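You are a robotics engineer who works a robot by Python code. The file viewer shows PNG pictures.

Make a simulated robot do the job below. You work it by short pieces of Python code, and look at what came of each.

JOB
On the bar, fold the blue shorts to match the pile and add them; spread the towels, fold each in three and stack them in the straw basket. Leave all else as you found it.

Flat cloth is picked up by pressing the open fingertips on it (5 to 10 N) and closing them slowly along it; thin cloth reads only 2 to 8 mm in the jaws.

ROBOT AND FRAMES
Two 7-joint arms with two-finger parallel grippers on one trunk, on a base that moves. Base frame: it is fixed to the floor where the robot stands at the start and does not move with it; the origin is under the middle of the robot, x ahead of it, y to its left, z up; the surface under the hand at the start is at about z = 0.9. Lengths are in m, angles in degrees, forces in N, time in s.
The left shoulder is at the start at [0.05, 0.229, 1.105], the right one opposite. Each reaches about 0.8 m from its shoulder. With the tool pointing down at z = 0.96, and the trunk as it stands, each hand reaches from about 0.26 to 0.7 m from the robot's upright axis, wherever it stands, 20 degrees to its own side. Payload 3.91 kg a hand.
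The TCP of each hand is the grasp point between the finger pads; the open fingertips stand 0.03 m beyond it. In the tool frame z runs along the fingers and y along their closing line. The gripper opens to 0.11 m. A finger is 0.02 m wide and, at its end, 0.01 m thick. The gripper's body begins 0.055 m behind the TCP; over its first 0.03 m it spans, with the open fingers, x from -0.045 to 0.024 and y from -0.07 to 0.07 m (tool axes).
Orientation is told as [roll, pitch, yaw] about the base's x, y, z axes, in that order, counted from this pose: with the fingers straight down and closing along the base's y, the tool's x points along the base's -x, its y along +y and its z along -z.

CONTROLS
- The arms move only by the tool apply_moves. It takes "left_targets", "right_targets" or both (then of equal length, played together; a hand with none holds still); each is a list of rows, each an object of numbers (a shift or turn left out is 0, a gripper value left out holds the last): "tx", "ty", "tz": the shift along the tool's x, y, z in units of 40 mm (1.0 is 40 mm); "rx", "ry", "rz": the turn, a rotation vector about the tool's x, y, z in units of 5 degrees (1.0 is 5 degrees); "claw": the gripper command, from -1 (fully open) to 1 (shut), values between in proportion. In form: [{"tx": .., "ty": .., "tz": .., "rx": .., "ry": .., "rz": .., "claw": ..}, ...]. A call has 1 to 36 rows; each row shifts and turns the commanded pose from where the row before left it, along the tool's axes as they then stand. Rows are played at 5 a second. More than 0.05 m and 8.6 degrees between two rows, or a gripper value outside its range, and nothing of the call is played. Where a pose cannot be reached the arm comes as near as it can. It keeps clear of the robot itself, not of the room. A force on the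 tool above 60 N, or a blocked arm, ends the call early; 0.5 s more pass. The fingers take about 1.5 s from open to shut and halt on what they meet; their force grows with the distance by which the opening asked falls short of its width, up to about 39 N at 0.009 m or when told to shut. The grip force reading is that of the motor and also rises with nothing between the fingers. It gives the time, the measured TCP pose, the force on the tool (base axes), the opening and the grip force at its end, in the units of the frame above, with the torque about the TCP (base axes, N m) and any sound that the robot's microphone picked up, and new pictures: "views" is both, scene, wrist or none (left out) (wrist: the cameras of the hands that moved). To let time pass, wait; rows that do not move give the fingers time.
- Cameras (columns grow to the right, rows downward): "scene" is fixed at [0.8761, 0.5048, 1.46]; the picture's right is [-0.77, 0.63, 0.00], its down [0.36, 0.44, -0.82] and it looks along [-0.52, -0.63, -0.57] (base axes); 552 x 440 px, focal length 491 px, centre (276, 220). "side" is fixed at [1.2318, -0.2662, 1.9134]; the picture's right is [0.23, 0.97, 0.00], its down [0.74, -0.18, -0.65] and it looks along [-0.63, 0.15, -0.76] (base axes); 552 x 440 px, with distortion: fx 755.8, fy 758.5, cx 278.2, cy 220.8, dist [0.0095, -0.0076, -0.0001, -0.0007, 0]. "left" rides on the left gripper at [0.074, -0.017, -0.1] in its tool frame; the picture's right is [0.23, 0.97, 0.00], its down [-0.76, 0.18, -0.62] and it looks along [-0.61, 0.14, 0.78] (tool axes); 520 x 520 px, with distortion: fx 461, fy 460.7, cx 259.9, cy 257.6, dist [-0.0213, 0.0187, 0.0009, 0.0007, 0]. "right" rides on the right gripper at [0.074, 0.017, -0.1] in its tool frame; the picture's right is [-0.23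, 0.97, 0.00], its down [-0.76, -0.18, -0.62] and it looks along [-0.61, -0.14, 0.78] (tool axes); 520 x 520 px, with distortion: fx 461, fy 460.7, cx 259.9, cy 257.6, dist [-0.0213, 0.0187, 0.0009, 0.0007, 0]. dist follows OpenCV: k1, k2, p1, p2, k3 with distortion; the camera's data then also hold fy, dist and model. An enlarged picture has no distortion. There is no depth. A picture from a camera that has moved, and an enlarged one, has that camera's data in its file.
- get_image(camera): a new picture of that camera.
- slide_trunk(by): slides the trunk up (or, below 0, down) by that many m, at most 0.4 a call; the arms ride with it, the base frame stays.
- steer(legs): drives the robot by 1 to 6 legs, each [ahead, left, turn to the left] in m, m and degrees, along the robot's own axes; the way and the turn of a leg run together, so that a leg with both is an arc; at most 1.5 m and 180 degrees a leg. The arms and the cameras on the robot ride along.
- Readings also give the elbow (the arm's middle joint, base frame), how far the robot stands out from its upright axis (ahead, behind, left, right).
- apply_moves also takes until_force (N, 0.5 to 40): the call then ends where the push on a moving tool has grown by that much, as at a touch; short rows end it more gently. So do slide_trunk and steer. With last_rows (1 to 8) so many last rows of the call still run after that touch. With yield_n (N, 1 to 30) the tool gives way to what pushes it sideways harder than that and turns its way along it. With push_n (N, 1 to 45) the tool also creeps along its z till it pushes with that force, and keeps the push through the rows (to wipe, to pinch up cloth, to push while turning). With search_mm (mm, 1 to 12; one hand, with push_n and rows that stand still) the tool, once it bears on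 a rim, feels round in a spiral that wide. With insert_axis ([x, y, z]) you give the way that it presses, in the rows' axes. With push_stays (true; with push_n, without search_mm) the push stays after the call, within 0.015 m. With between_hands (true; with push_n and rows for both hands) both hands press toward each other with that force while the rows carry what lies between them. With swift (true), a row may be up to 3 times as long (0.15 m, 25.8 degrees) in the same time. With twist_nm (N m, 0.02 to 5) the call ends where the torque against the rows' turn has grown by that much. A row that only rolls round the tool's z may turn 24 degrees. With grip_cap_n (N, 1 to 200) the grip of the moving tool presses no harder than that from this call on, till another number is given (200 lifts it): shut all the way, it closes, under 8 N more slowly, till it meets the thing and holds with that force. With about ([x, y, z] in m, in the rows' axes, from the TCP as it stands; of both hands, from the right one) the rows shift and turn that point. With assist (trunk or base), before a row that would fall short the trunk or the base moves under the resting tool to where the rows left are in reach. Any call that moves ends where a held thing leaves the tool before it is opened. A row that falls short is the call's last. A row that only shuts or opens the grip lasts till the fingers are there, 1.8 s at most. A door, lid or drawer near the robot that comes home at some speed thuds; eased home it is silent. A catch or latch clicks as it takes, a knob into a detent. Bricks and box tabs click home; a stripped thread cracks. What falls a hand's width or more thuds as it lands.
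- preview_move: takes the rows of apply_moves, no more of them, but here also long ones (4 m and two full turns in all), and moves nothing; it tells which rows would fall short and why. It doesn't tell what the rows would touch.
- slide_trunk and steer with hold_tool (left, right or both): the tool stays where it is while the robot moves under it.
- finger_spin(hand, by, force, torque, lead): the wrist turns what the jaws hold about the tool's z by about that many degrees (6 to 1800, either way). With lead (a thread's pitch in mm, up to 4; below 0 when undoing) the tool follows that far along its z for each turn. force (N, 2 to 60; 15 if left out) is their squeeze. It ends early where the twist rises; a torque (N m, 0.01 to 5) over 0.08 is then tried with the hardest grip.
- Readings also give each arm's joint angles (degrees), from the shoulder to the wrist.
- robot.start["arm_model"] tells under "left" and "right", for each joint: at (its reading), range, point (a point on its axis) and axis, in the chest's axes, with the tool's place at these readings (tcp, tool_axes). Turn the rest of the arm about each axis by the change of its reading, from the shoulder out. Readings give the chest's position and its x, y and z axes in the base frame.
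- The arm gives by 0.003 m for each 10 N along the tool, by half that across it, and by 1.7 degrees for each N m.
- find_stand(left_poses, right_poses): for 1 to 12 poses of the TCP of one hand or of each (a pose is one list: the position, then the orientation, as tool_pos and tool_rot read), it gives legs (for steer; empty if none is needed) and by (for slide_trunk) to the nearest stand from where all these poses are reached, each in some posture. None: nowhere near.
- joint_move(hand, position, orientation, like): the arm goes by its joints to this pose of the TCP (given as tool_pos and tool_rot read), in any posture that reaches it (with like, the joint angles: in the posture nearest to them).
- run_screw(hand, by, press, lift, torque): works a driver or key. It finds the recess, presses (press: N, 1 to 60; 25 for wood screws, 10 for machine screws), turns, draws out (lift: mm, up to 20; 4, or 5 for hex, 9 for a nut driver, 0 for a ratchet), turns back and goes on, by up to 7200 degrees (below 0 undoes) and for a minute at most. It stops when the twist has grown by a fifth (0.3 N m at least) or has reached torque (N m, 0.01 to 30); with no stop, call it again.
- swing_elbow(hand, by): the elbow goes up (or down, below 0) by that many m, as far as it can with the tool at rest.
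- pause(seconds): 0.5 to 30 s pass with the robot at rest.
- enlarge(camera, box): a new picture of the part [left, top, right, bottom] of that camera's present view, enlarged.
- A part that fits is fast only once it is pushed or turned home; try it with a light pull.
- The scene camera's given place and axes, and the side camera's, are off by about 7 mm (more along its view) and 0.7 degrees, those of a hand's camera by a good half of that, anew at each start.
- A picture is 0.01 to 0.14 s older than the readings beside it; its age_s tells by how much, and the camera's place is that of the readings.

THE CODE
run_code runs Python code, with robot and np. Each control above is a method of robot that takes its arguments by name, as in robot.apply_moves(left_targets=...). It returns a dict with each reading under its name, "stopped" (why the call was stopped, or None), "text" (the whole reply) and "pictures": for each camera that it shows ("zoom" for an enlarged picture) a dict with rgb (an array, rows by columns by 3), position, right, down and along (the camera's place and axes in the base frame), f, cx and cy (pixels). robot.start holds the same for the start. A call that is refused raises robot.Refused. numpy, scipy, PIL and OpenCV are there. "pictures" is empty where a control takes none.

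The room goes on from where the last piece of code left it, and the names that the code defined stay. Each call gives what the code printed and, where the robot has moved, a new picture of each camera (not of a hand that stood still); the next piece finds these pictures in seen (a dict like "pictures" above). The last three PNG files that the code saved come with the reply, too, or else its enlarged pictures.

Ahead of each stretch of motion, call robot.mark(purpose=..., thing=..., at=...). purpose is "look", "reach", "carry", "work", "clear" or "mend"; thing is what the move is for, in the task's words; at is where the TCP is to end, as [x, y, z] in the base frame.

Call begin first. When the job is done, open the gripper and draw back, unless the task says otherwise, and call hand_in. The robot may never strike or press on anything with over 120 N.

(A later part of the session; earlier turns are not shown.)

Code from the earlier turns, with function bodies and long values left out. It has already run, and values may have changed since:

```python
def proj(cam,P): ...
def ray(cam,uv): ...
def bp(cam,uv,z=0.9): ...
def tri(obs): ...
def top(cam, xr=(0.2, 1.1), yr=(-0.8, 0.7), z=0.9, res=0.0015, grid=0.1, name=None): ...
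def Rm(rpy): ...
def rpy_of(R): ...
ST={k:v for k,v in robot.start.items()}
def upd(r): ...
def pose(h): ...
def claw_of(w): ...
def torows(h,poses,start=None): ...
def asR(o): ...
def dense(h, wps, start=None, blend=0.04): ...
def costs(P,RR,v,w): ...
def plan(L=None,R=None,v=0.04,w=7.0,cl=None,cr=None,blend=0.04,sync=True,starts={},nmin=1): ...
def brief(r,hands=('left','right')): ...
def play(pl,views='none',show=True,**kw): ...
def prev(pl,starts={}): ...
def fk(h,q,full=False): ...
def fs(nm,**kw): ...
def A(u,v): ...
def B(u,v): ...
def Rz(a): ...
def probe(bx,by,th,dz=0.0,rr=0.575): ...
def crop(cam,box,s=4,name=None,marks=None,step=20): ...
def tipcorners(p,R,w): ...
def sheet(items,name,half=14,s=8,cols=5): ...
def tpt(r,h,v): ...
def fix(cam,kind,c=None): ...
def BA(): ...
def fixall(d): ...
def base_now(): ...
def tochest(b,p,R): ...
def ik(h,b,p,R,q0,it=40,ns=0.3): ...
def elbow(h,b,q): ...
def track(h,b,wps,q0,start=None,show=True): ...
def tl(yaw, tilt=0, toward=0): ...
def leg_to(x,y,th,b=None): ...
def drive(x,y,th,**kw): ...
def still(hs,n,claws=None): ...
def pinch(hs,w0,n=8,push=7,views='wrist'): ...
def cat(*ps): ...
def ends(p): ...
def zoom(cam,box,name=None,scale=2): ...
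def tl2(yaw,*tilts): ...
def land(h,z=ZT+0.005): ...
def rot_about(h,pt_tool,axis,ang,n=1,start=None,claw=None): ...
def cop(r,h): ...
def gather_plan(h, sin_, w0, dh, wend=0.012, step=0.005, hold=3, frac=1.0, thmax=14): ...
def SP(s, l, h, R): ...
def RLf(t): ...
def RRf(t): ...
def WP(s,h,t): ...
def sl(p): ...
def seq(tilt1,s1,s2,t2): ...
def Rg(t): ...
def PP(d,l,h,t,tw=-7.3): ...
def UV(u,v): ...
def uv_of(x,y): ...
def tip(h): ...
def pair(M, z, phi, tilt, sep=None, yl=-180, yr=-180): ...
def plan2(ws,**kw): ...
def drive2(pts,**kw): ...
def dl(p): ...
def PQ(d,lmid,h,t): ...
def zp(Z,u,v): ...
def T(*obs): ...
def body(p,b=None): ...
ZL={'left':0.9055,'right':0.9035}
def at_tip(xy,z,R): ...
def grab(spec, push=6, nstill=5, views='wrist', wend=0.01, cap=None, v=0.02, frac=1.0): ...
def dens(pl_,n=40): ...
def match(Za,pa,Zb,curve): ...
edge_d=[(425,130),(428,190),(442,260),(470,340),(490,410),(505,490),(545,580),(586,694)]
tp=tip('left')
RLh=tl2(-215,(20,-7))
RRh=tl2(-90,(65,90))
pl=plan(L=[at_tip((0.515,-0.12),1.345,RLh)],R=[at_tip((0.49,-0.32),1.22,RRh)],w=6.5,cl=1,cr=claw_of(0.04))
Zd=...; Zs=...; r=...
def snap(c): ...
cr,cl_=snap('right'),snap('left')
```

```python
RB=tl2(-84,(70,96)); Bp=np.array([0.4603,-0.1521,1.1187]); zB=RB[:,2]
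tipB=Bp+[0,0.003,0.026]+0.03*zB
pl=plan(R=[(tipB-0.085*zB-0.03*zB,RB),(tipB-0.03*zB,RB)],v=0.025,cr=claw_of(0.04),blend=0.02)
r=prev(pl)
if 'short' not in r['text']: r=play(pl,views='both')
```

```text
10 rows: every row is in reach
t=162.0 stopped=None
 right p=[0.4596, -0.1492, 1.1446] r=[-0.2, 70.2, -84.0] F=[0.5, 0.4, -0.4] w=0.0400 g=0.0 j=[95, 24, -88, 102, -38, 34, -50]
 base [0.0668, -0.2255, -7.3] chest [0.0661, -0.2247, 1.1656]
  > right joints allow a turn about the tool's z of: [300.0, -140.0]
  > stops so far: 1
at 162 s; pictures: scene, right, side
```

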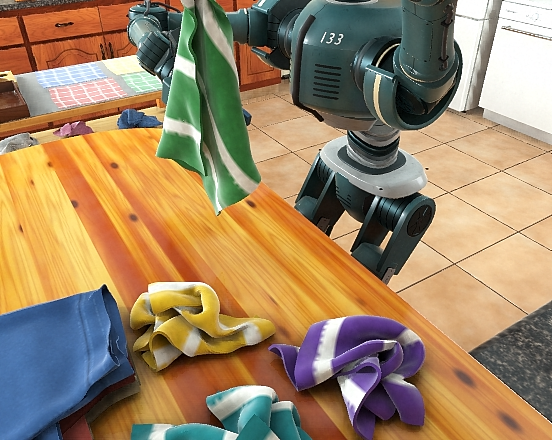

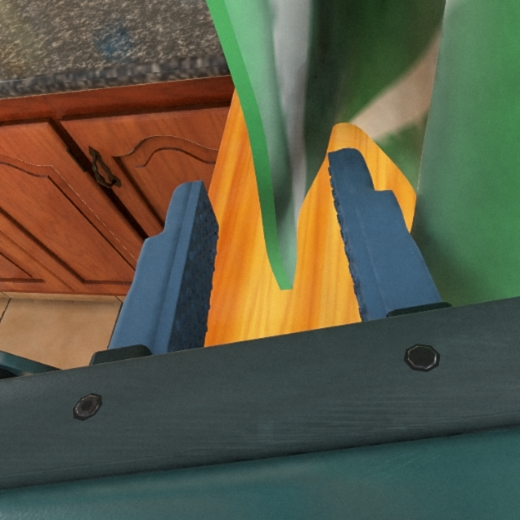

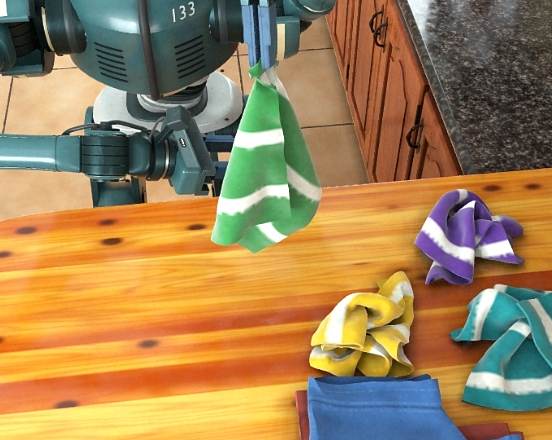

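```python
r=upd(robot.apply_moves(right_targets=[{'claw':1.0}]*2,grip_cap_n=20)); brief(r,('right',))
TH=-6.2; eU=Rz(TH)@np.array([1.,0,0]); eV=Rz(TH)@np.array([0,1.,0])
def W(u,v,z): return u*eU+v*eV+np.array([0,0,z])
def uvz(p): return np.round([p@eU,p@eV,p[2]],3)
def TP2(u,v,h,sep,tilt=0,dz=0):
    # both hands side by side along the bar, closing across it; h: fingertip height over the bar
    R=tl2(TH-90,(tilt,TH))
    return [(W(u,v+s*sep/2,ZL[k]+h)-R@np.array([0,0,0.03]),R) for s,k in((1,'left'),(-1,'right'))]
robot.mark(purpose='work',thing='green towel',at=[0.63,-0.19,1.27])
mid=[at_tip((0.55,-0.14),1.32,tl2(-155,(15,-7))),at_tip((0.515,-0.285),1.18,tl2(-90,(35,90)))]
pl=plan2([mid,TP2(0.62,-0.23,0.35,0.215,10)],v=0.03,w=6.5,cl=1,cr=1)
r=prev(pl)
if 'short' not in r['text']: r=play(pl,views='both')
```

```text
t=164.5 stopped=None
 right p=[0.4598, -0.1494, 1.1451] r=[-0.3, 70.3, -84.0] F=[0.7, 0.4, -0.4] w=0.0032 g=20.5 j=[95, 24, -88, 102, -38, 34, -50]
 base [0.0668, -0.2255, -7.3] chest [0.0661, -0.2248, 1.1656]
  > right joints allow a turn about the tool's z of: [300.0, -140.0]
  > stops so far: 1
20 rows: every row is in reach
t=169.0 stopped=None
 left p=[0.5974, -0.1885, 1.2856] r=[10.2, 0.1, -96.3] F=[-0.2, -0.4, -0.3] w=0.0048 g=17.0 j=[136, 14, -111, 59, 125, -99, -48]
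 right p=[0.5752, -0.4013, 1.2832] r=[9.8, -0.1, -96.0] F=[0.0, 0.4, -0.5] w=0.0029 g=20.2 j=[134, 15, -109, 58, -58, 100, -51]
 base [0.0669, -0.2255, -7.3] chest [0.0661, -0.2245, 1.1638]
  > left joints allow a turn about the tool's z of: [130.0, -230.0]
  > right joints allow a turn about the tool's z of: [230.0, -120.0]
  > stops so far: 1
at 169 s; pictures: scene, right, left, side
```

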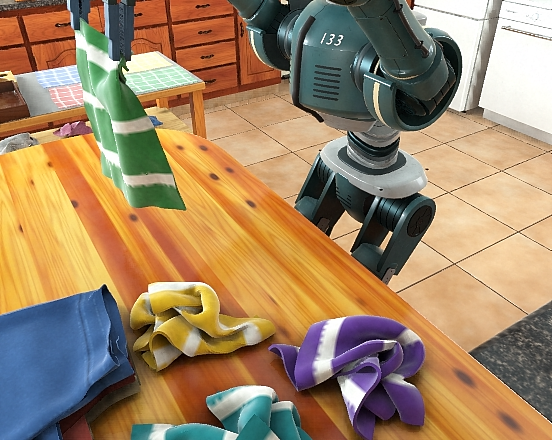

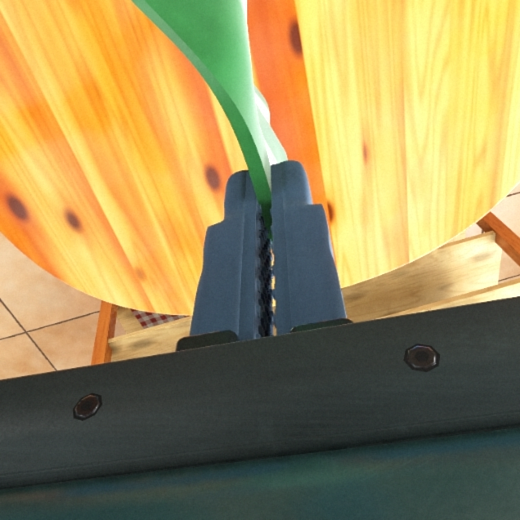

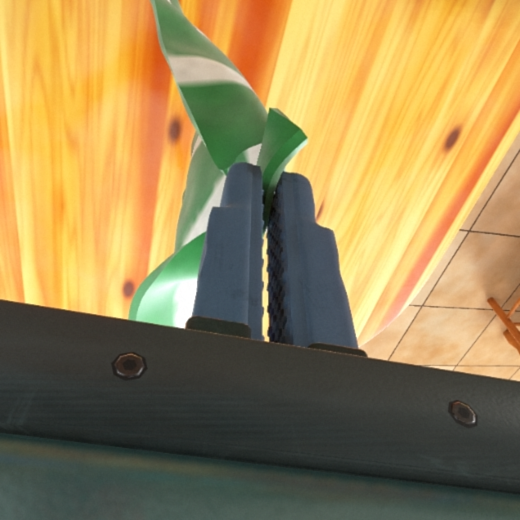

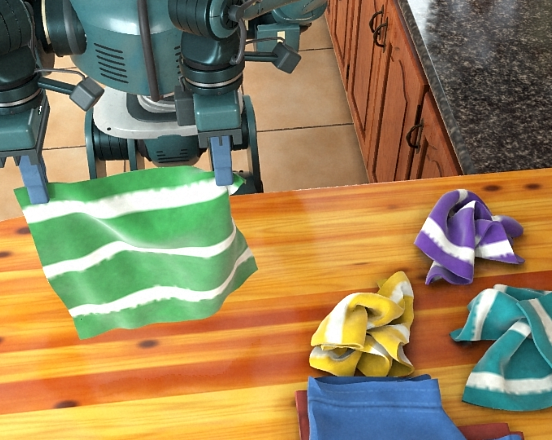

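```python
Zs=zoom('scene',(20,0,290,225),'z1.png'); Zd=zoom('side',(0,130,290,360),'z2.png')
```

```text
at 171 s; pictures: z1.png, z2.png
```

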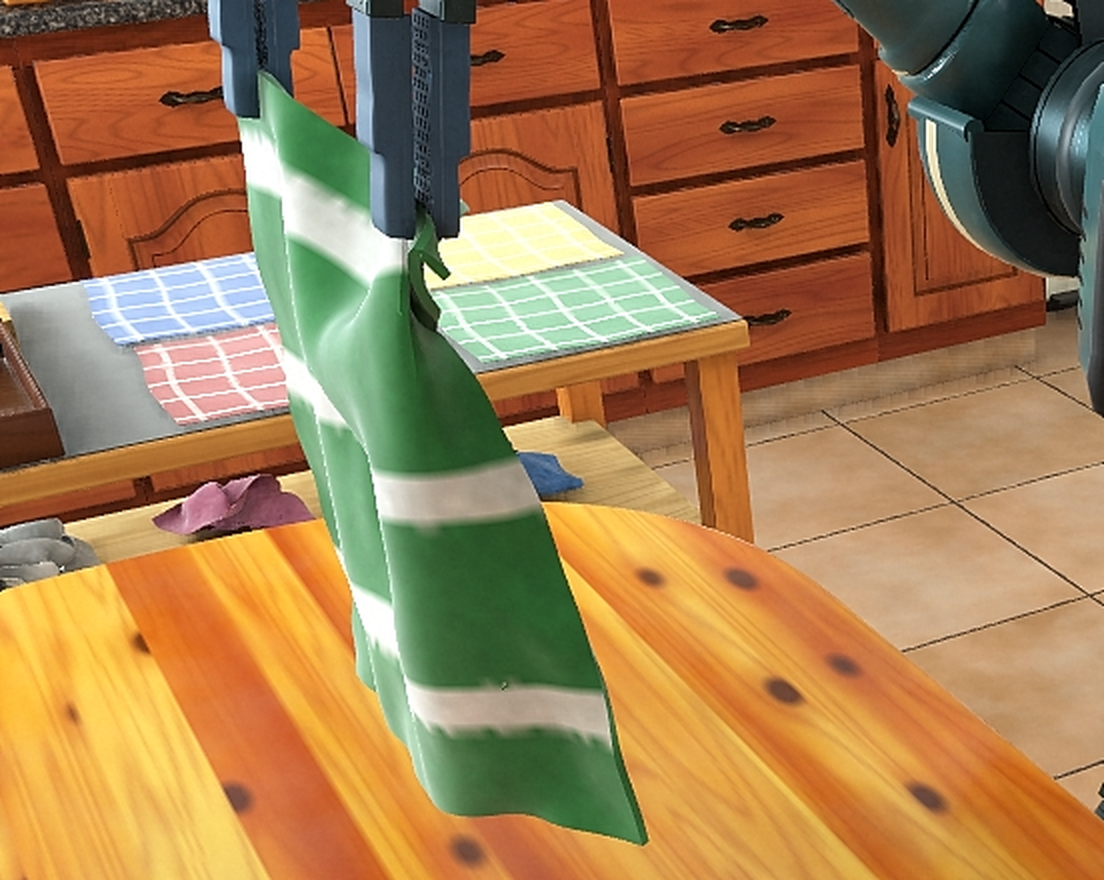

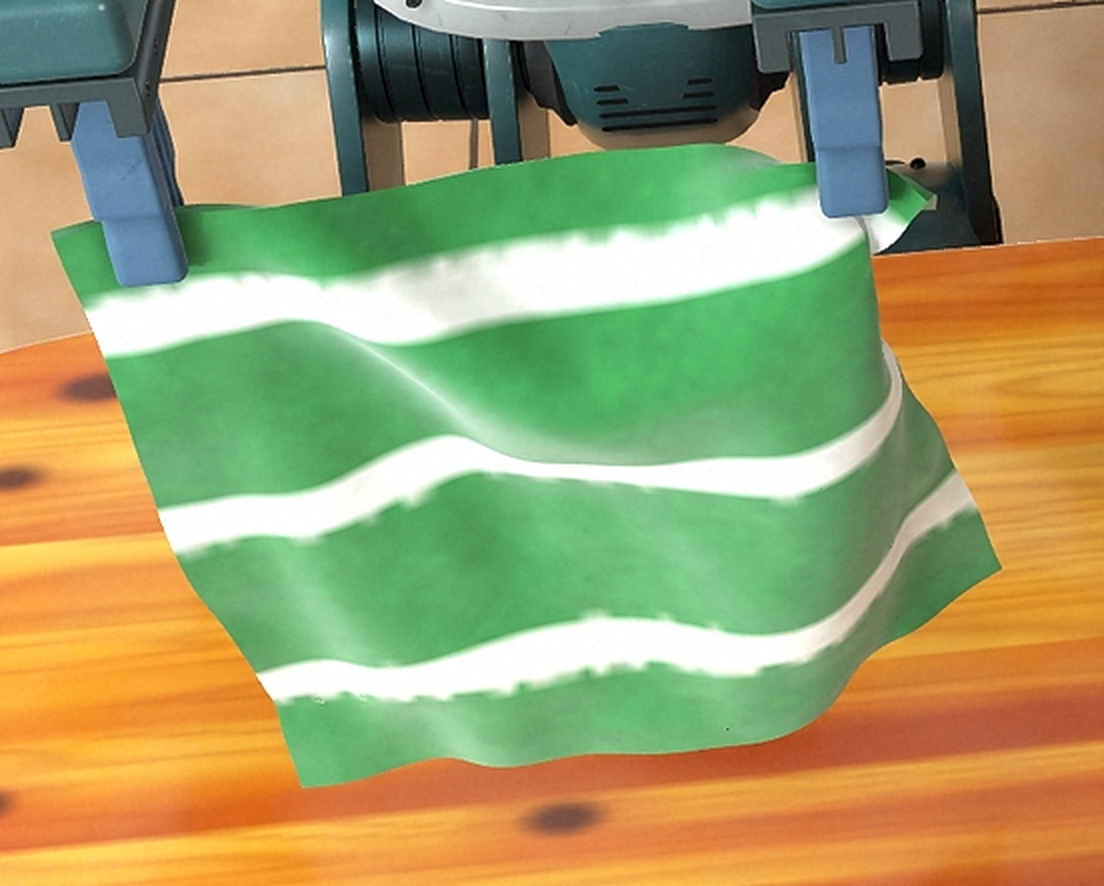

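```python
BR=T(zp(Zd,303,786),zp(Zs,375,692)); BL=T(zp(Zd,1001,567),zp(Zs,645,843)); print(uvz(BR[0]),BR[1],uvz(BL[0]),BL[1])
print('tips',uvz(tip('left')),uvz(tip('right')))
d=ray(Zd,(26,116)); c=Zd['position']; t=(0.617-c@eU)/(d@eU); print('top right',uvz(c+t*d))
for hh,q in(('left',ST['left_joint angles']),('right',ST['right_joint angles'])):
    i=0 if hh=='left' else 1
    track(hh,base_now(),[TP2(0.385,-0.23,0.30,0.222,0)[i],TP2(0.44,-0.23,0.20,0.222,0)[i],TP2(0.69,-0.23,0.012,0.222,-5)[i],TP2(0.745,-0.23,0.012,0.222,10)[i]],q)
```

```text
[ 0.625 -0.352  0.955] 0.8 [ 0.586 -0.075  0.998] 0.7
tips [ 0.62  -0.123  1.256] [ 0.62  -0.337  1.254]
top right [ 0.617 -0.366  1.265]
  left [ 0.37  -0.16   1.236] [  0.   0. -96.] q [141  35 -94 111 138 -98 -11] err 0.000 0.0 elbow [0.33 0.13 1.37]
  left [ 0.425 -0.166  1.136] [  0.   0. -96.] q [127  36 -99 115 122 -89 -12] err 0.000 0.0 elbow [0.38 0.13 1.32]
  left [ 0.676 -0.193  0.947] [ -5.   0. -96.] q [  92   10 -104   45  104  -87  -55] err 0.000 0.0 elbow [ 0.46 -0.01  1.17]
  left [ 0.723 -0.198  0.947] [ 10.   0. -96.] q [  92   10 -103   46   94  -74  -53] err 0.000 0.0 elbow [ 0.46 -0.01  1.17]
  right [ 0.346 -0.381  1.234] [  0.   0. -96.] q [145  37 -99 112 -41  97 -17] err 0.000 0.0 elbow [ 0.22 -0.65  1.37]
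  right [ 0.401 -0.387  1.134] [  0.   0. -96.] q [ 131   37 -105  116  -57   87  -18] err 0.000 0.0 elbow [ 0.26 -0.65  1.33]
  right [ 0.652 -0.414  0.945] [ -5.   0. -96.] q [  93    8 -107   42  -73   85  -59] err 0.000 0.0 elbow [ 0.39 -0.52  1.18]
  right [ 0.699 -0.419  0.945] [ 10.   0. -96.] q [  93    9 -107   44  -82   73  -57] err 0.000 0.0 elbow [ 0.39 -0.53  1.17]
at 171 s; pictures: none, as the robot has not moved
```

```python
robot.mark(purpose='work',thing='green towel',at=[0.675,-0.19,0.95])
VC=-0.235
ws=[TP2(0.40,VC,0.345,0.226,2),TP2(0.355,VC,0.305,0.227,0),TP2(0.39,VC,0.25,0.227,0),TP2(0.52,VC,0.125,0.227,-3),TP2(0.63,VC,0.04,0.227,-5),TP2(0.69,VC,0.012,0.227,-5)]
pl=plan2(ws,v=0.028,cl=1,cr=1,blend=0.03)
r=prev(pl)
if 'short' not in r['text']: r=play(pl,views='both')
```

```text
27 rows: every row is in reach
t=177.8 stopped=None
 left p=[0.675, -0.1957, 0.9488] r=[-5.1, -0.2, -96.4] F=[-1.3, 0.4, 4.3] w=0.0051 g=18.2 j=[97, 7, -117, 44, 117, -82, -57]
 right p=[0.6518, -0.4221, 0.9465] r=[-4.5, 0.0, -96.5] F=[0.0, 0.1, 0.5] w=0.0032 g=20.7 j=[97, 8, -118, 43, -62, 81, -61]
 base [0.0668, -0.2255, -7.3] chest [0.0654, -0.2247, 1.164]
  > left joints allow a turn about the tool's z of: [110.0, -230.0]
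  > right joints allow a turn about the tool's z of: [240.0, -110.0]
  > stops so far: 1
at 178 s; pictures: scene, right, left, side
```

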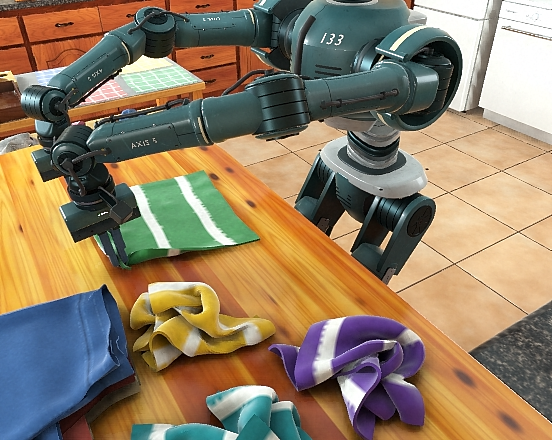

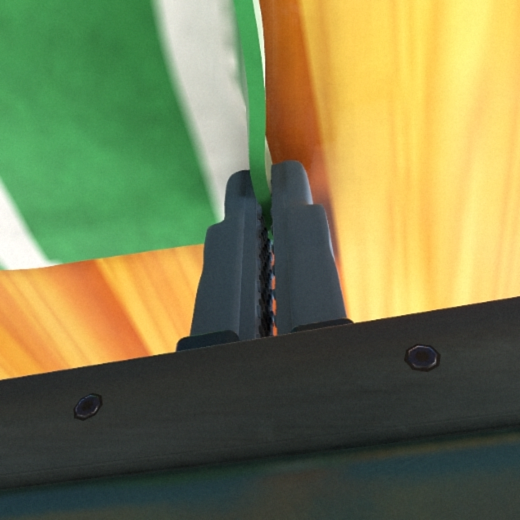

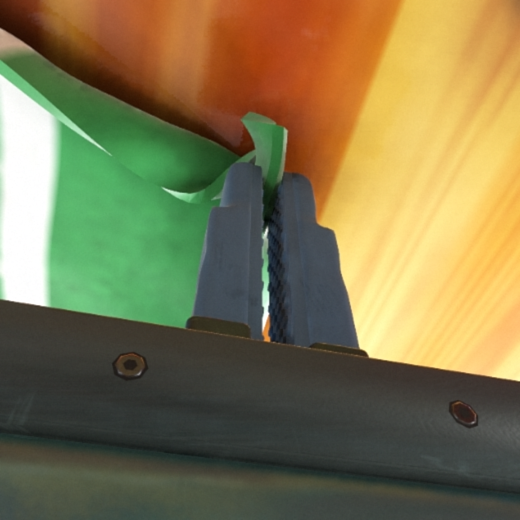

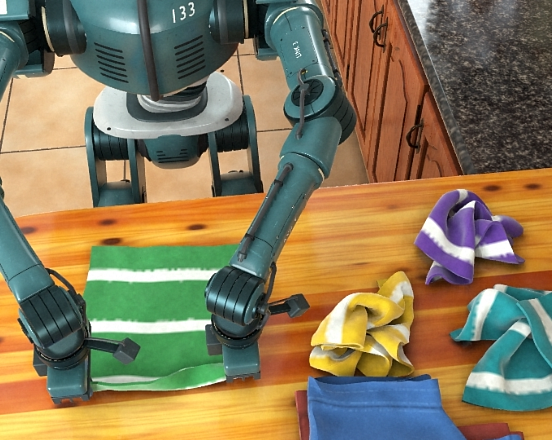

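```python
def shift(w,dl_=(0,0,0),dr_=(0,0,0)): return [(w[0][0]+W(*dl_),w[0][1]),(w[1][0]+W(*dr_),w[1][1])]
p1=plan2([shift(TP2(0.697,VC,0.013,0.227,-2),(0,0,0.004))],cl=claw_of(0.028),cr=claw_of(0.028),nmin=3)
p2=plan2([shift(TP2(0.745,VC,0.012,0.227,10),(0,0.015,0.003)),shift(TP2(0.75,VC,0.06,0.227,12),(0,0.015,0)),TP2(0.62,VC,0.12,0.25,5),TP2(0.42,VC,0.085,0.25,0)],v=0.03,blend=0.015,starts=ends(p1),cl=lambda u:claw_of(0.028 if u<2 else 0.04),cr=lambda u:claw_of(0.028 if u<2 else 0.04))
pl=cat(p1,p2)
r=prev(pl)
if 'short' not in r['text']:
    r=play(pl,views='both')
    Zd=zoom('side',(50,220,300,420),'z2.png'); Zs=zoom('scene',(60,140,290,300),'z1.png')
```

```text
19 rows: every row is in reach
t=182.1 stopped=None
 left p=[0.4061, -0.1544, 1.0182] r=[0.2, 0.2, -96.0] F=[-0.1, -0.4, 0.0] w=0.0400 g=0.0 j=[130, 32, -123, 128, 113, -64, -8]
 right p=[0.3802, -0.404, 1.0189] r=[-0.4, 0.0, -96.0] F=[0.3, 0.2, -0.1] w=0.0400 g=0.0 j=[130, 38, -124, 128, -68, 67, -15]
 base [0.0669, -0.2255, -7.3] chest [0.0662, -0.2247, 1.1636]
  > left joints allow a turn about the tool's z of: [170.0, -200.0]
  > right joints allow a turn about the tool's z of: [200.0, -160.0]
  > stops so far: 1
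at 182 s; pictures: scene, right, left, side, z2.png, z1.png
```

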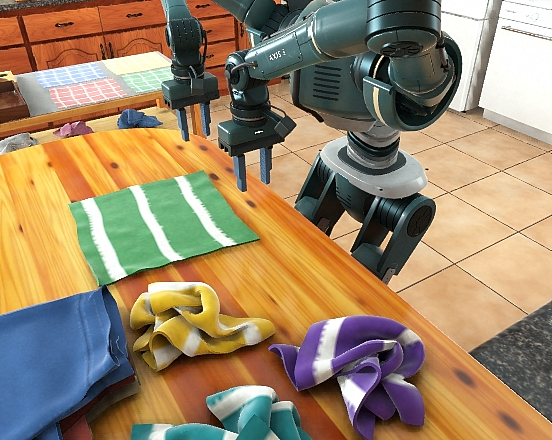

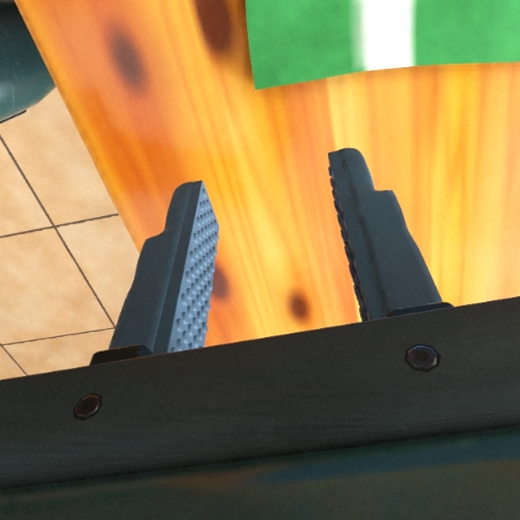

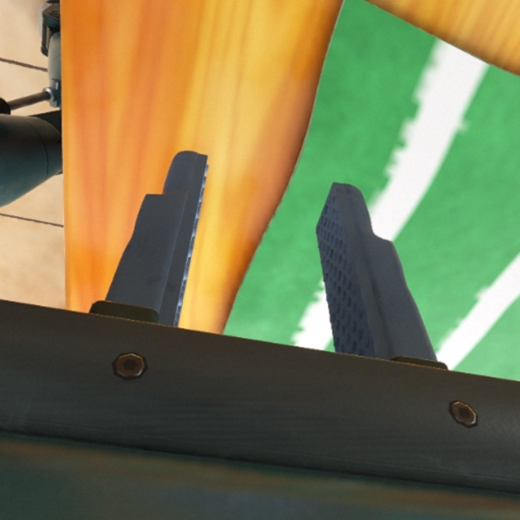

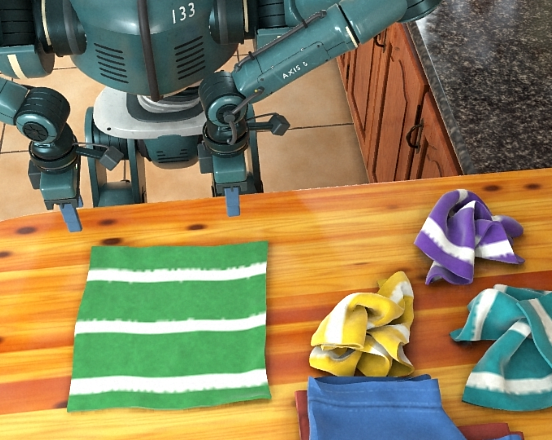

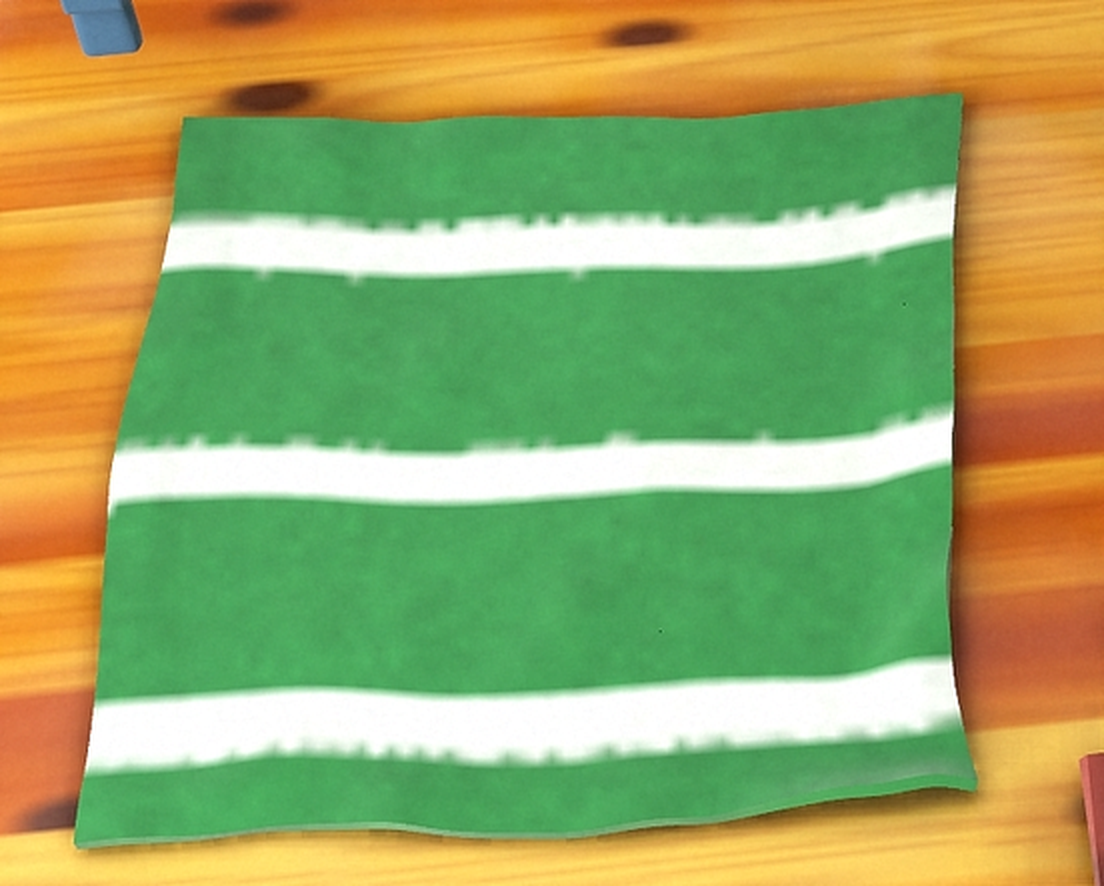

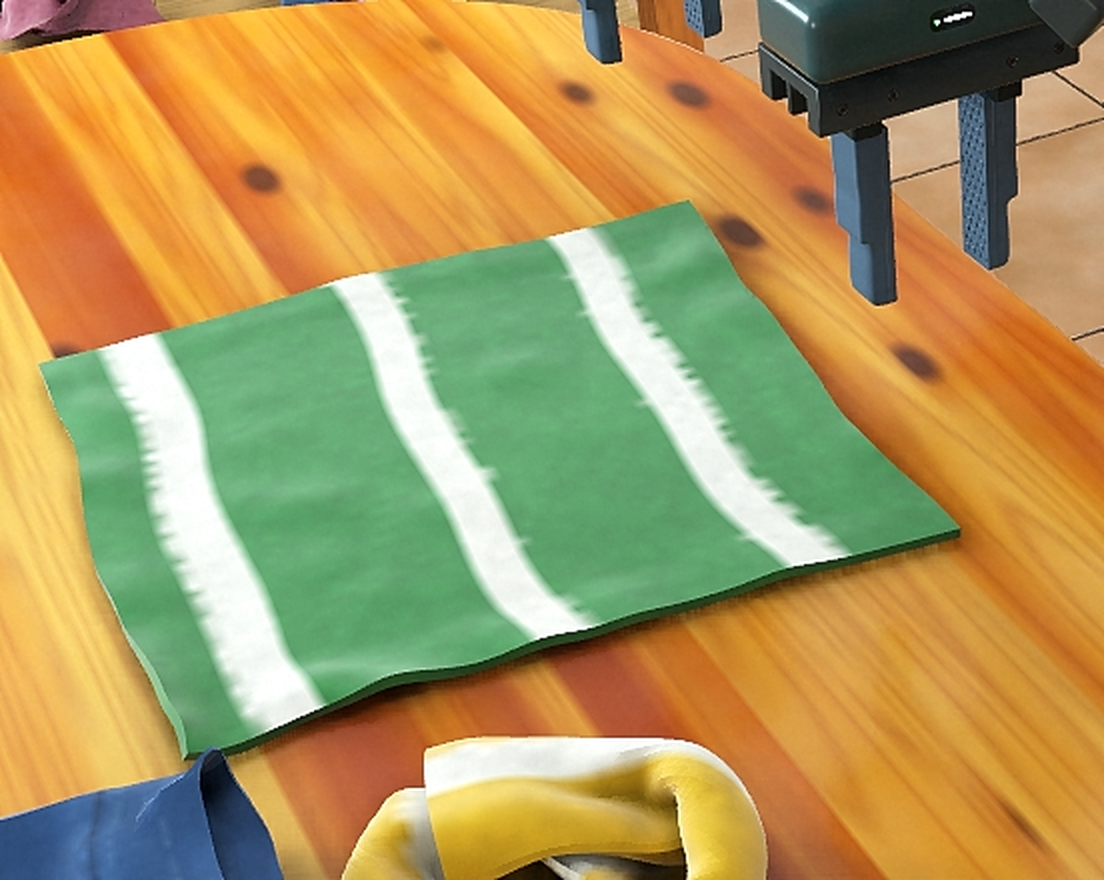

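```python
def topuv(cam,ur=(0.32,0.8),vr=(-0.48,0.02),z=0.905,res=0.0005,grid=0.05,name=None):
    c=dict(cam); Q=Rz(-TH)
    for k in('position','right','down','along'): c[k]=Q@cam[k]
    return top(c,xr=ur,yr=vr,z=z,res=res,grid=grid,name=name)
for nm,a,b in[('NR',(183,117),(690,200)),('NL',(962,94),(960,529)),('FL',(975,785),(186,753)),('FR',(76,843),(40,364))]:
    p,e=T(zp(Zd,*a),zp(Zs,*b)); print(nm,uvz(p),e)
topuv(Zd,name='z1.png')
F=fixall(seen); print('hand cams',uvz(bp(F['right'],(255,89),0.906)),uvz(bp(F['left'],(335,20),0.906)),uvz(bp(F['left'],(318,85),0.906)))
```

```text
NR [ 0.414 -0.352  0.905] 0.5
NL [ 0.442 -0.052  0.905] 0.2
FL [ 0.737 -0.082  0.911] 0.7
FR [ 0.717 -0.376  0.905] 0.9
hand cams [ 0.416 -0.352  0.906] [ 0.442 -0.068  0.906] [ 0.443 -0.095  0.906]
at 182 s; pictures: z1.png
```

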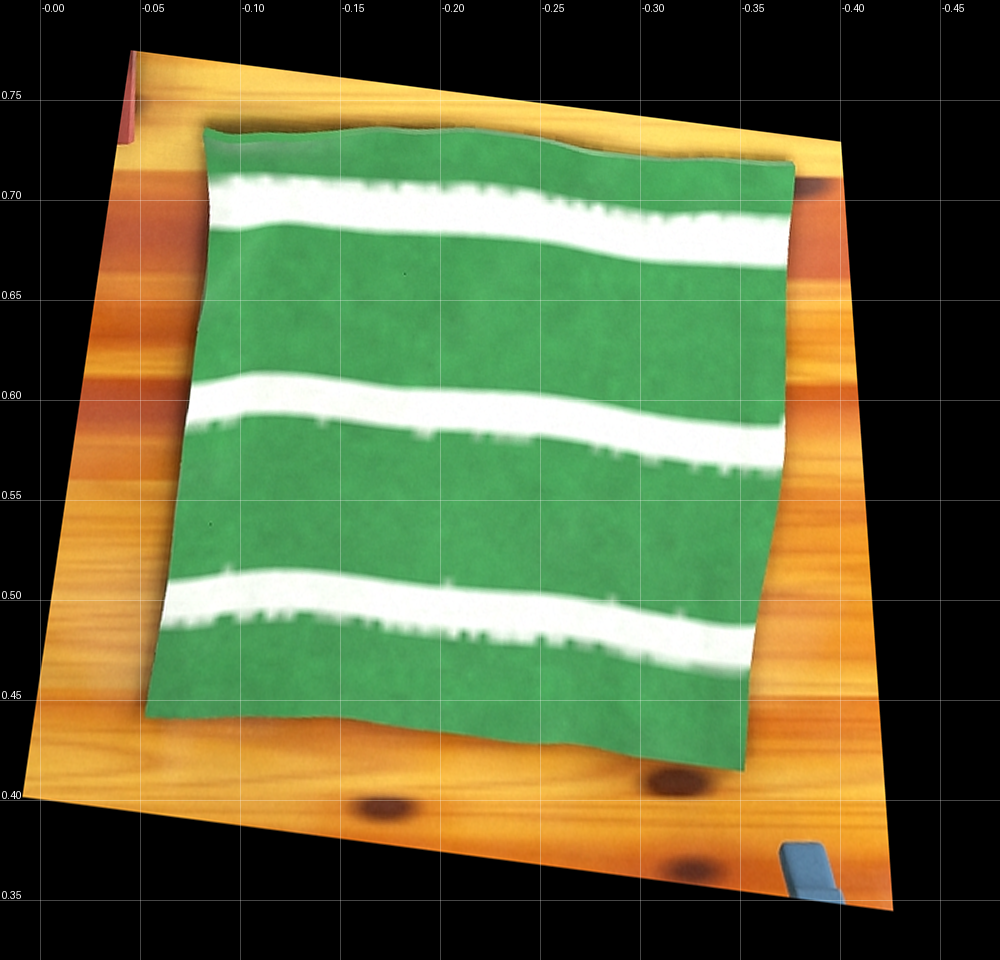

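```python
class TF:
    # towel frame from its corners (bar coordinates u,v)
    def __init__(s,NR,NL,FL,FR):
        s.c={k:W(p[0],p[1],0) for k,p in dict(NR=NR,NL=NL,FL=FL,FR=FR).items()}; c=s.c
        a=(c['FL']-c['NL'])+(c['FR']-c['NR']); b=(c['NL']-c['NR'])+(c['FL']-c['FR']); b=np.array([b[1],-b[0],0])
        a=a+b; s.th=np.degrees(np.arctan2(a[1],a[0])); s.ea=a/np.linalg.norm(a); s.eb=np.array([-s.ea[1],s.ea[0],0])
        s.O=sum(c.values())/4
    def ab(s,p): d=np.array(p)-s.O; return np.array([d@s.ea,d@s.eb])
    def xy(s,a,b): return s.O+a*s.ea+b*s.eb
    def hand(s,h,a,b,hh,tilt):
        R=tl2(s.th-90,(tilt,s.th)); return at_tip(s.xy(a,b),ZL[h]+hh,R)
def edge_grab(tf,edgeL,edgeR,sg,inset=0.025,w0=0.033,gap=0.006,dh=0.002,via=None):
    # edgeL/R: (a of the hem, b of the corner); sg=+1: near hem (cloth lies at larger a)
    spec={}; pre={}
    for h,(a,b),s in(('left',edgeL,-1),('right',edgeR,1)):
        ac=a+sg*(w0/2-gap); bb=b+s*inset
        spec[h]=(tf.xy(ac,bb)[:2],tf.th-90,sg,w0,dh); pre[h]=(via[h] if via else [])+[tf.hand(h,ac,bb,0.035,sg*2.5)]
    pl=plan(L=pre['left'],R=pre['right'],v=0.035,cl=claw_of(w0),cr=claw_of(w0)); r=prev(pl); assert 'short' not in r['text']
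    play(pl,show=False)
    return grab(spec,nstill=5,wend=0.009,cap=20)
tf=TF((0.415,-0.352),(0.442,-0.052),(0.737,-0.082),(0.717,-0.376)); print(tf.th,{k:np.round(tf.ab(v),3) for k,v in tf.c.items()})
eL=tf.ab(W(0.4425,-0.077,0)); eR=tf.ab(W(0.418,-0.327,0)); print(eL,eR)
robot.mark(purpose='reach',thing='green towel',at=list(np.round(W(0.452,-0.077,0.935),3)))
r=edge_grab(tf,(eL[0],tf.ab(tf.c['NL'])[1]),(eR[0],tf.ab(tf.c['NR'])[1]),1)
```

```text
-11.047238613951007 {'NR': array([-0.151, -0.15 ]), 'NL': array([-0.149,  0.151]), 'FL': array([0.147, 0.146]), 'FR': array([ 0.152, -0.148])}
[-0.14646945  0.12657612] [-0.14975698 -0.1246    ]
2 rows: every row is in reach
t=187.8 stopped=None
 left p=[0.4516, -0.1287, 0.9387] r=[6.5, -0.1, -100.8] F=[1.0, -1.1, 6.9] w=0.0035 g=37.0 j=[115, 38, -126, 126, 88, -61, -10]
 right p=[0.3997, -0.3732, 0.935] r=[6.6, 0.3, -101.0] F=[0.1, 2.6, 6.9] w=0.0032 g=22.4 j=[120, 26, -130, 127, -89, 54, 7]
 base [0.0669, -0.2255, -7.3] chest [0.0652, -0.2245, 1.1645]
  > left joints allow a turn about the tool's z of: [160.0, -180.0]
  > right joints allow a turn about the tool's z of: [170.0, -180.0]
  > stops so far: 1
at 188 s; pictures: scene, right, left, side
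```

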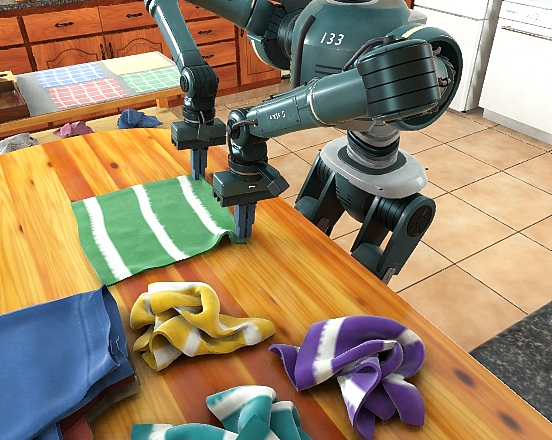

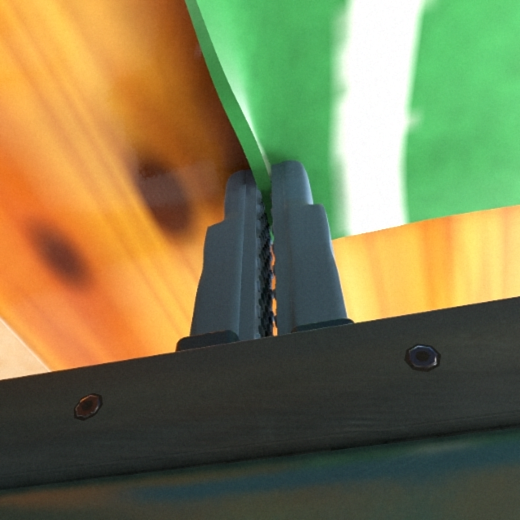

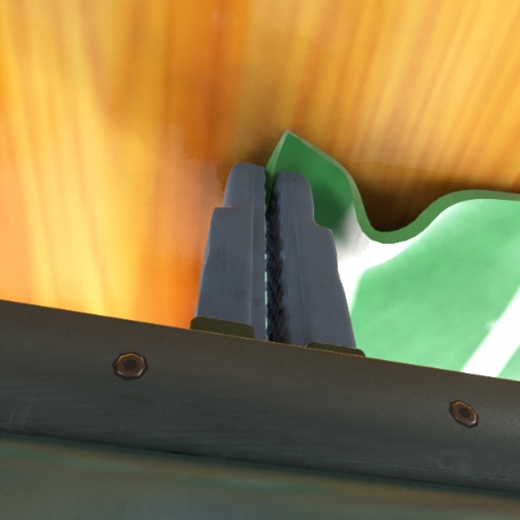

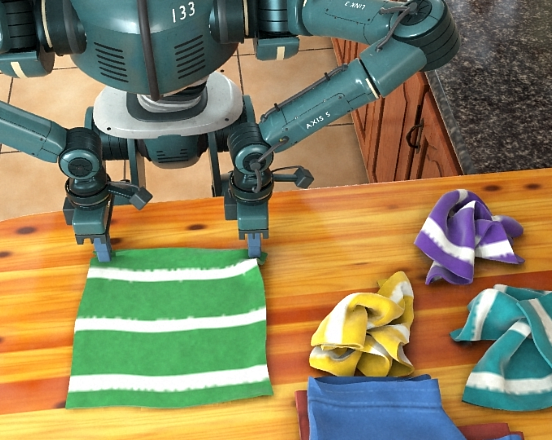

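```python
F=fixall(seen)
def in_tool(h,cam,uv,axis=1,val=0.0):
    p,R=pose(h); o=R.T@(cam['position']-p); d=R.T@ray(cam,uv); t=(val-o[axis])/d[axis]; return np.round(o+t*d,4)
print(in_tool('right',F['right'],(262,175),0,0.012),in_tool('right',F['right'],(262,175)),in_tool('left',F['left'],(288,131),0,0.022),in_tool('left',F['left'],(268,168),0,0.011))
Zd=zoom('side',(60,215,300,300),'z2.png'); Zs=zoom('scene',(170,160,280,260),'z1.png')
print([np.round(tf.ab(tip(h)),4) for h in('left','right')])
```

```text
[ 0.012  -0.001   0.0199] [0.0161 0.     0.0121] [0.022  0.0009 0.0295] [ 0.011  -0.0026  0.0249]
[array([-0.1226,  0.1261]), array([-0.1266, -0.1236])]
at 188 s; pictures: z2.png, z1.png
```

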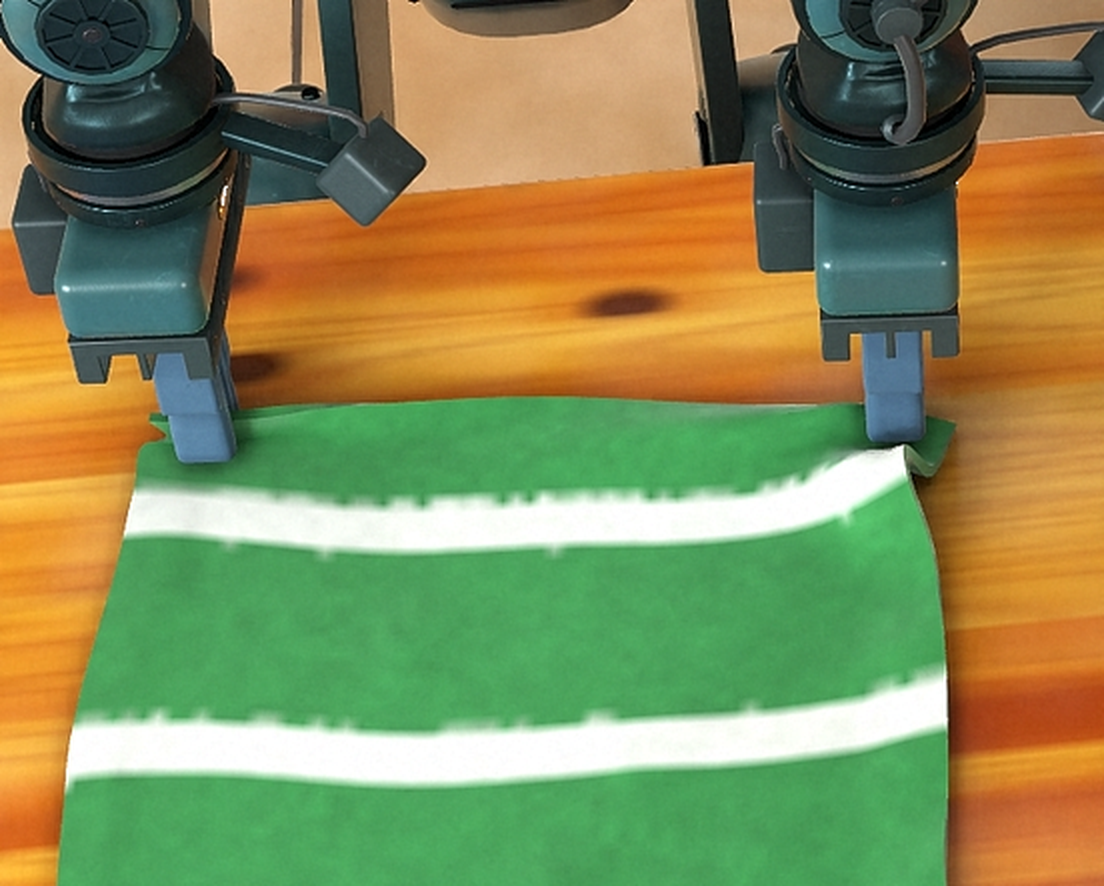

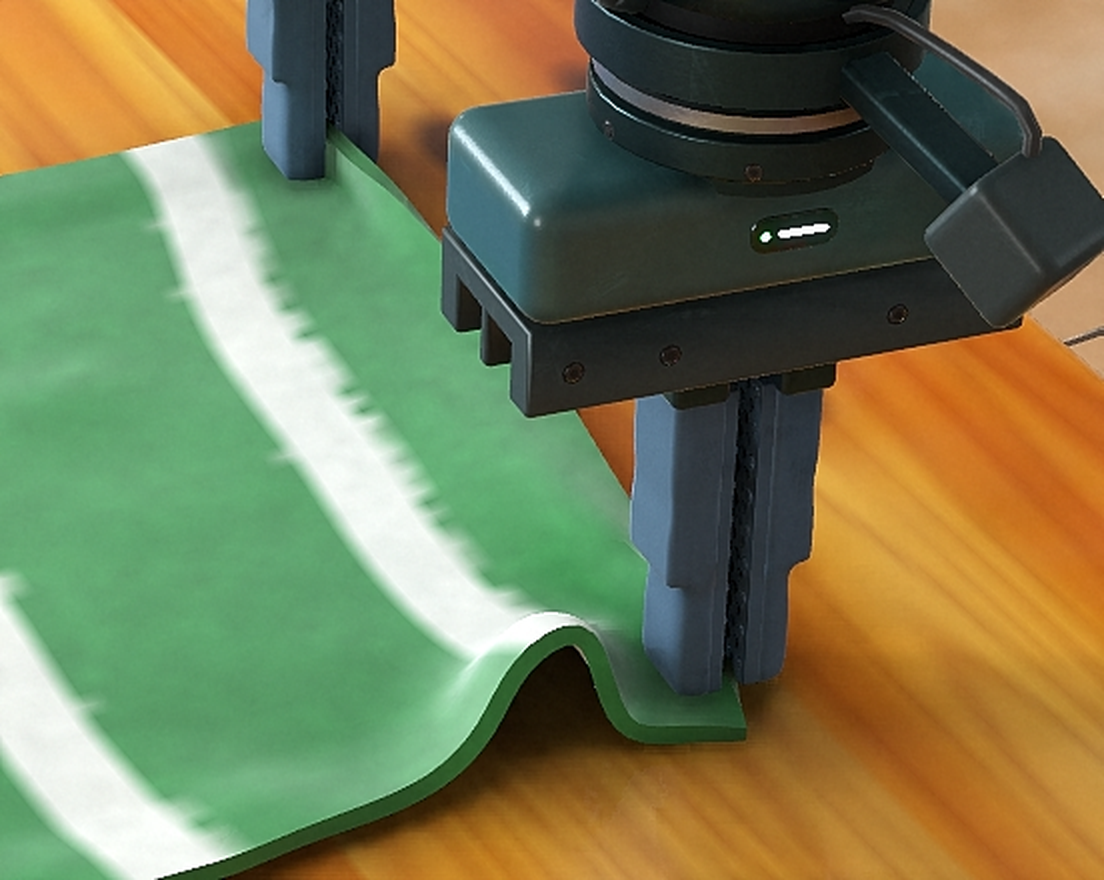

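```python
robot.mark(purpose='mend',thing='green towel',at=list(np.round(tf.xy(-0.13,0.126)+[0,0,0.937],3)))
p,R=pose('left')
p1=plan(L=[(p-0.024*tf.ea,R)],v=0.008,cl=1)
r=play(p1,push_n=3,show=False)
p2=plan(L=[tf.hand('left',-0.14,0.126,0.014,2),tf.hand('left',-0.132,0.126,0.022,0)],cl=claw_of(0.044),nmin=4,v=0.01)
r=play(p2,views='wrist'); F=fixall(r['pictures'])
crop(F['left'],(0,0,520,400),s=2,marks=proj(F['left'],land('left',0.907))[0],name='z2.png',step=50)
```

```text
t=191.1 stopped=None
 left p=[0.4447, -0.1265, 0.9551] r=[-0.3, 0.1, -101.0] F=[0.1, -0.4, 0.0] w=0.0442 g=0.0 j=[116, 38, -123, 123, 99, -66, -17]
 base [0.0668, -0.2255, -7.3] chest [0.0656, -0.2244, 1.1644]
  > left joints allow a turn about the tool's z of: [150.0, -190.0]
  > stops so far: 1
at 191 s; pictures: scene, left, side, z2.png
```

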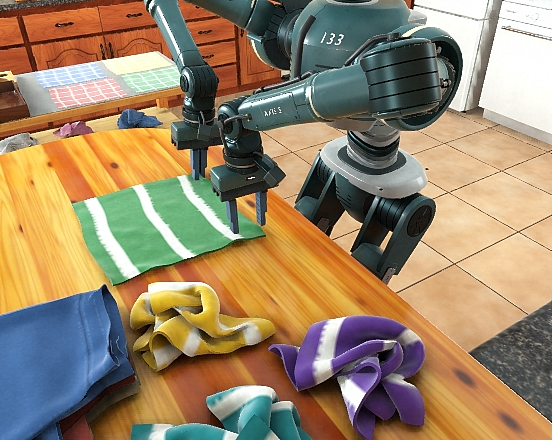

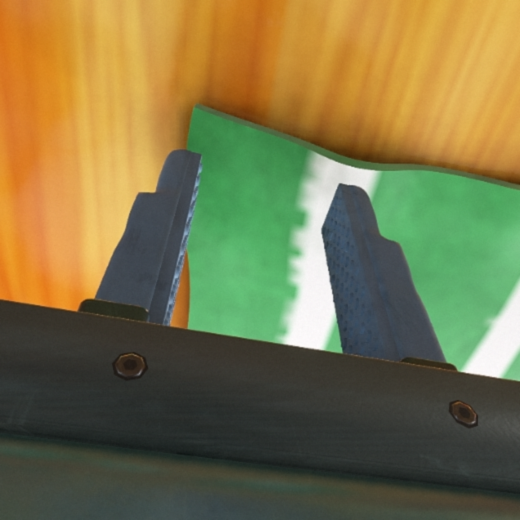

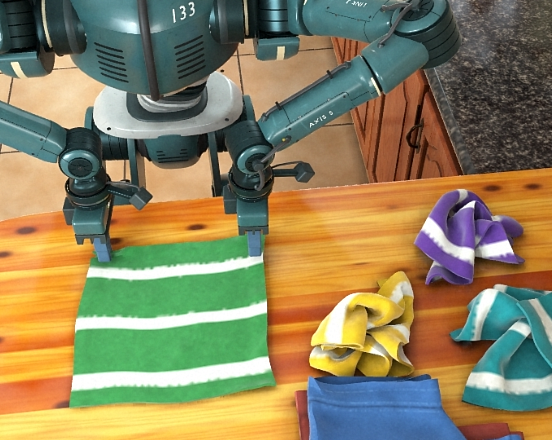

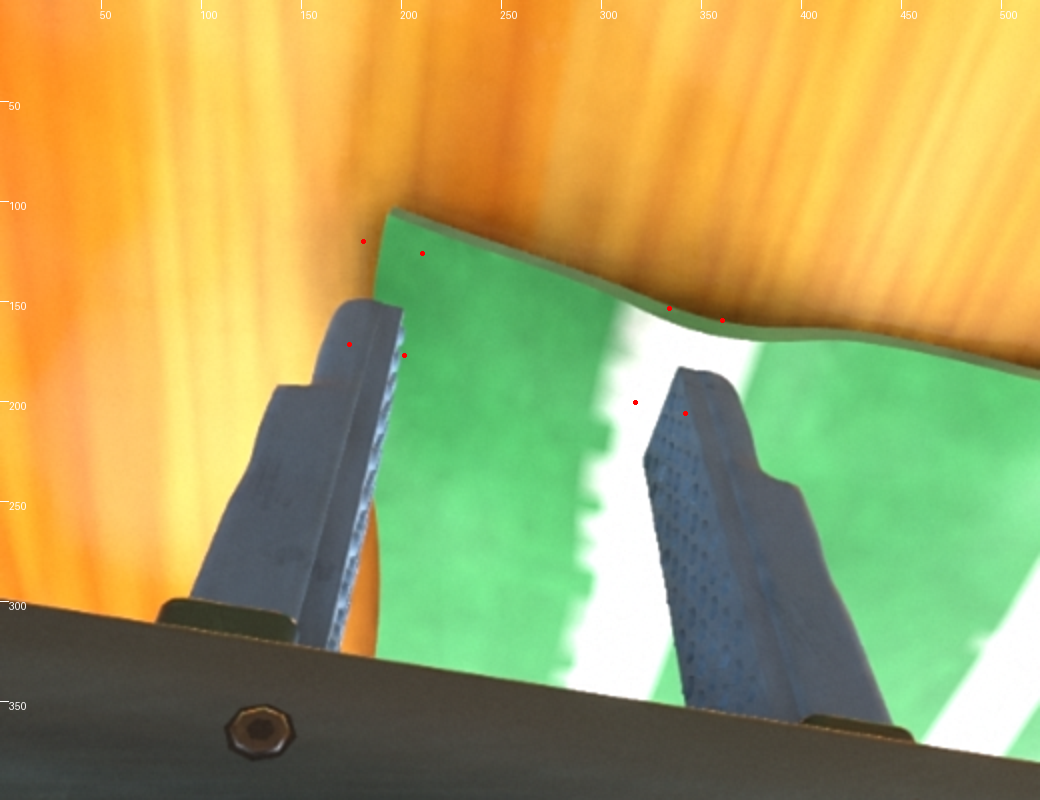

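```python
F=fixall(seen)
cNL=bp(F['left'],(195,105),0.907); e1=bp(F['left'],(187,170),0.907); print(uvz(cNL),uvz(e1),tf.ab(cNL),tf.ab(e1))
FLp=bp(F['side'],(275.5,385),0.908); FRp=bp(F['side'],(69,407.5),0.905); print(uvz(FLp),uvz(FRp),tf.ab(FLp),tf.ab(FRp))
aL,bL=tf.ab(e1)[0],tf.ab(cNL)[1]
w0=0.044
r=grab({'left':(tf.xy(aL+w0/2-0.005,bL-0.026)[:2],tf.th-90+2,1,w0,0.0007)},push=8,nstill=5,wend=0.009,cap=20)
Zs=zoom('scene',(170,160,280,260),'z1.png')
```

```text
[ 0.429 -0.059  0.907] [ 0.427 -0.084  0.907] [-0.16176441  0.14306821] [-0.16108971  0.11871188]
[ 0.717 -0.073  0.908] [ 0.712 -0.374  0.905] [0.1263216  0.15387391] [ 0.14731883 -0.14645286]
t=195.3 stopped=None
 left p=[0.4483, -0.1379, 0.9368] r=[2.2, -0.2, -99.1] F=[-1.3, 0.8, 10.0] w=0.0061 g=21.6 j=[113, 36, -124, 123, 94, -63, -11]
 base [0.0668, -0.2255, -7.3] chest [0.0651, -0.2244, 1.1645]
  > left joints allow a turn about the tool's z of: [160.0, -190.0]
  > stops so far: 1
at 195 s; pictures: scene, left, side, z1.png
```

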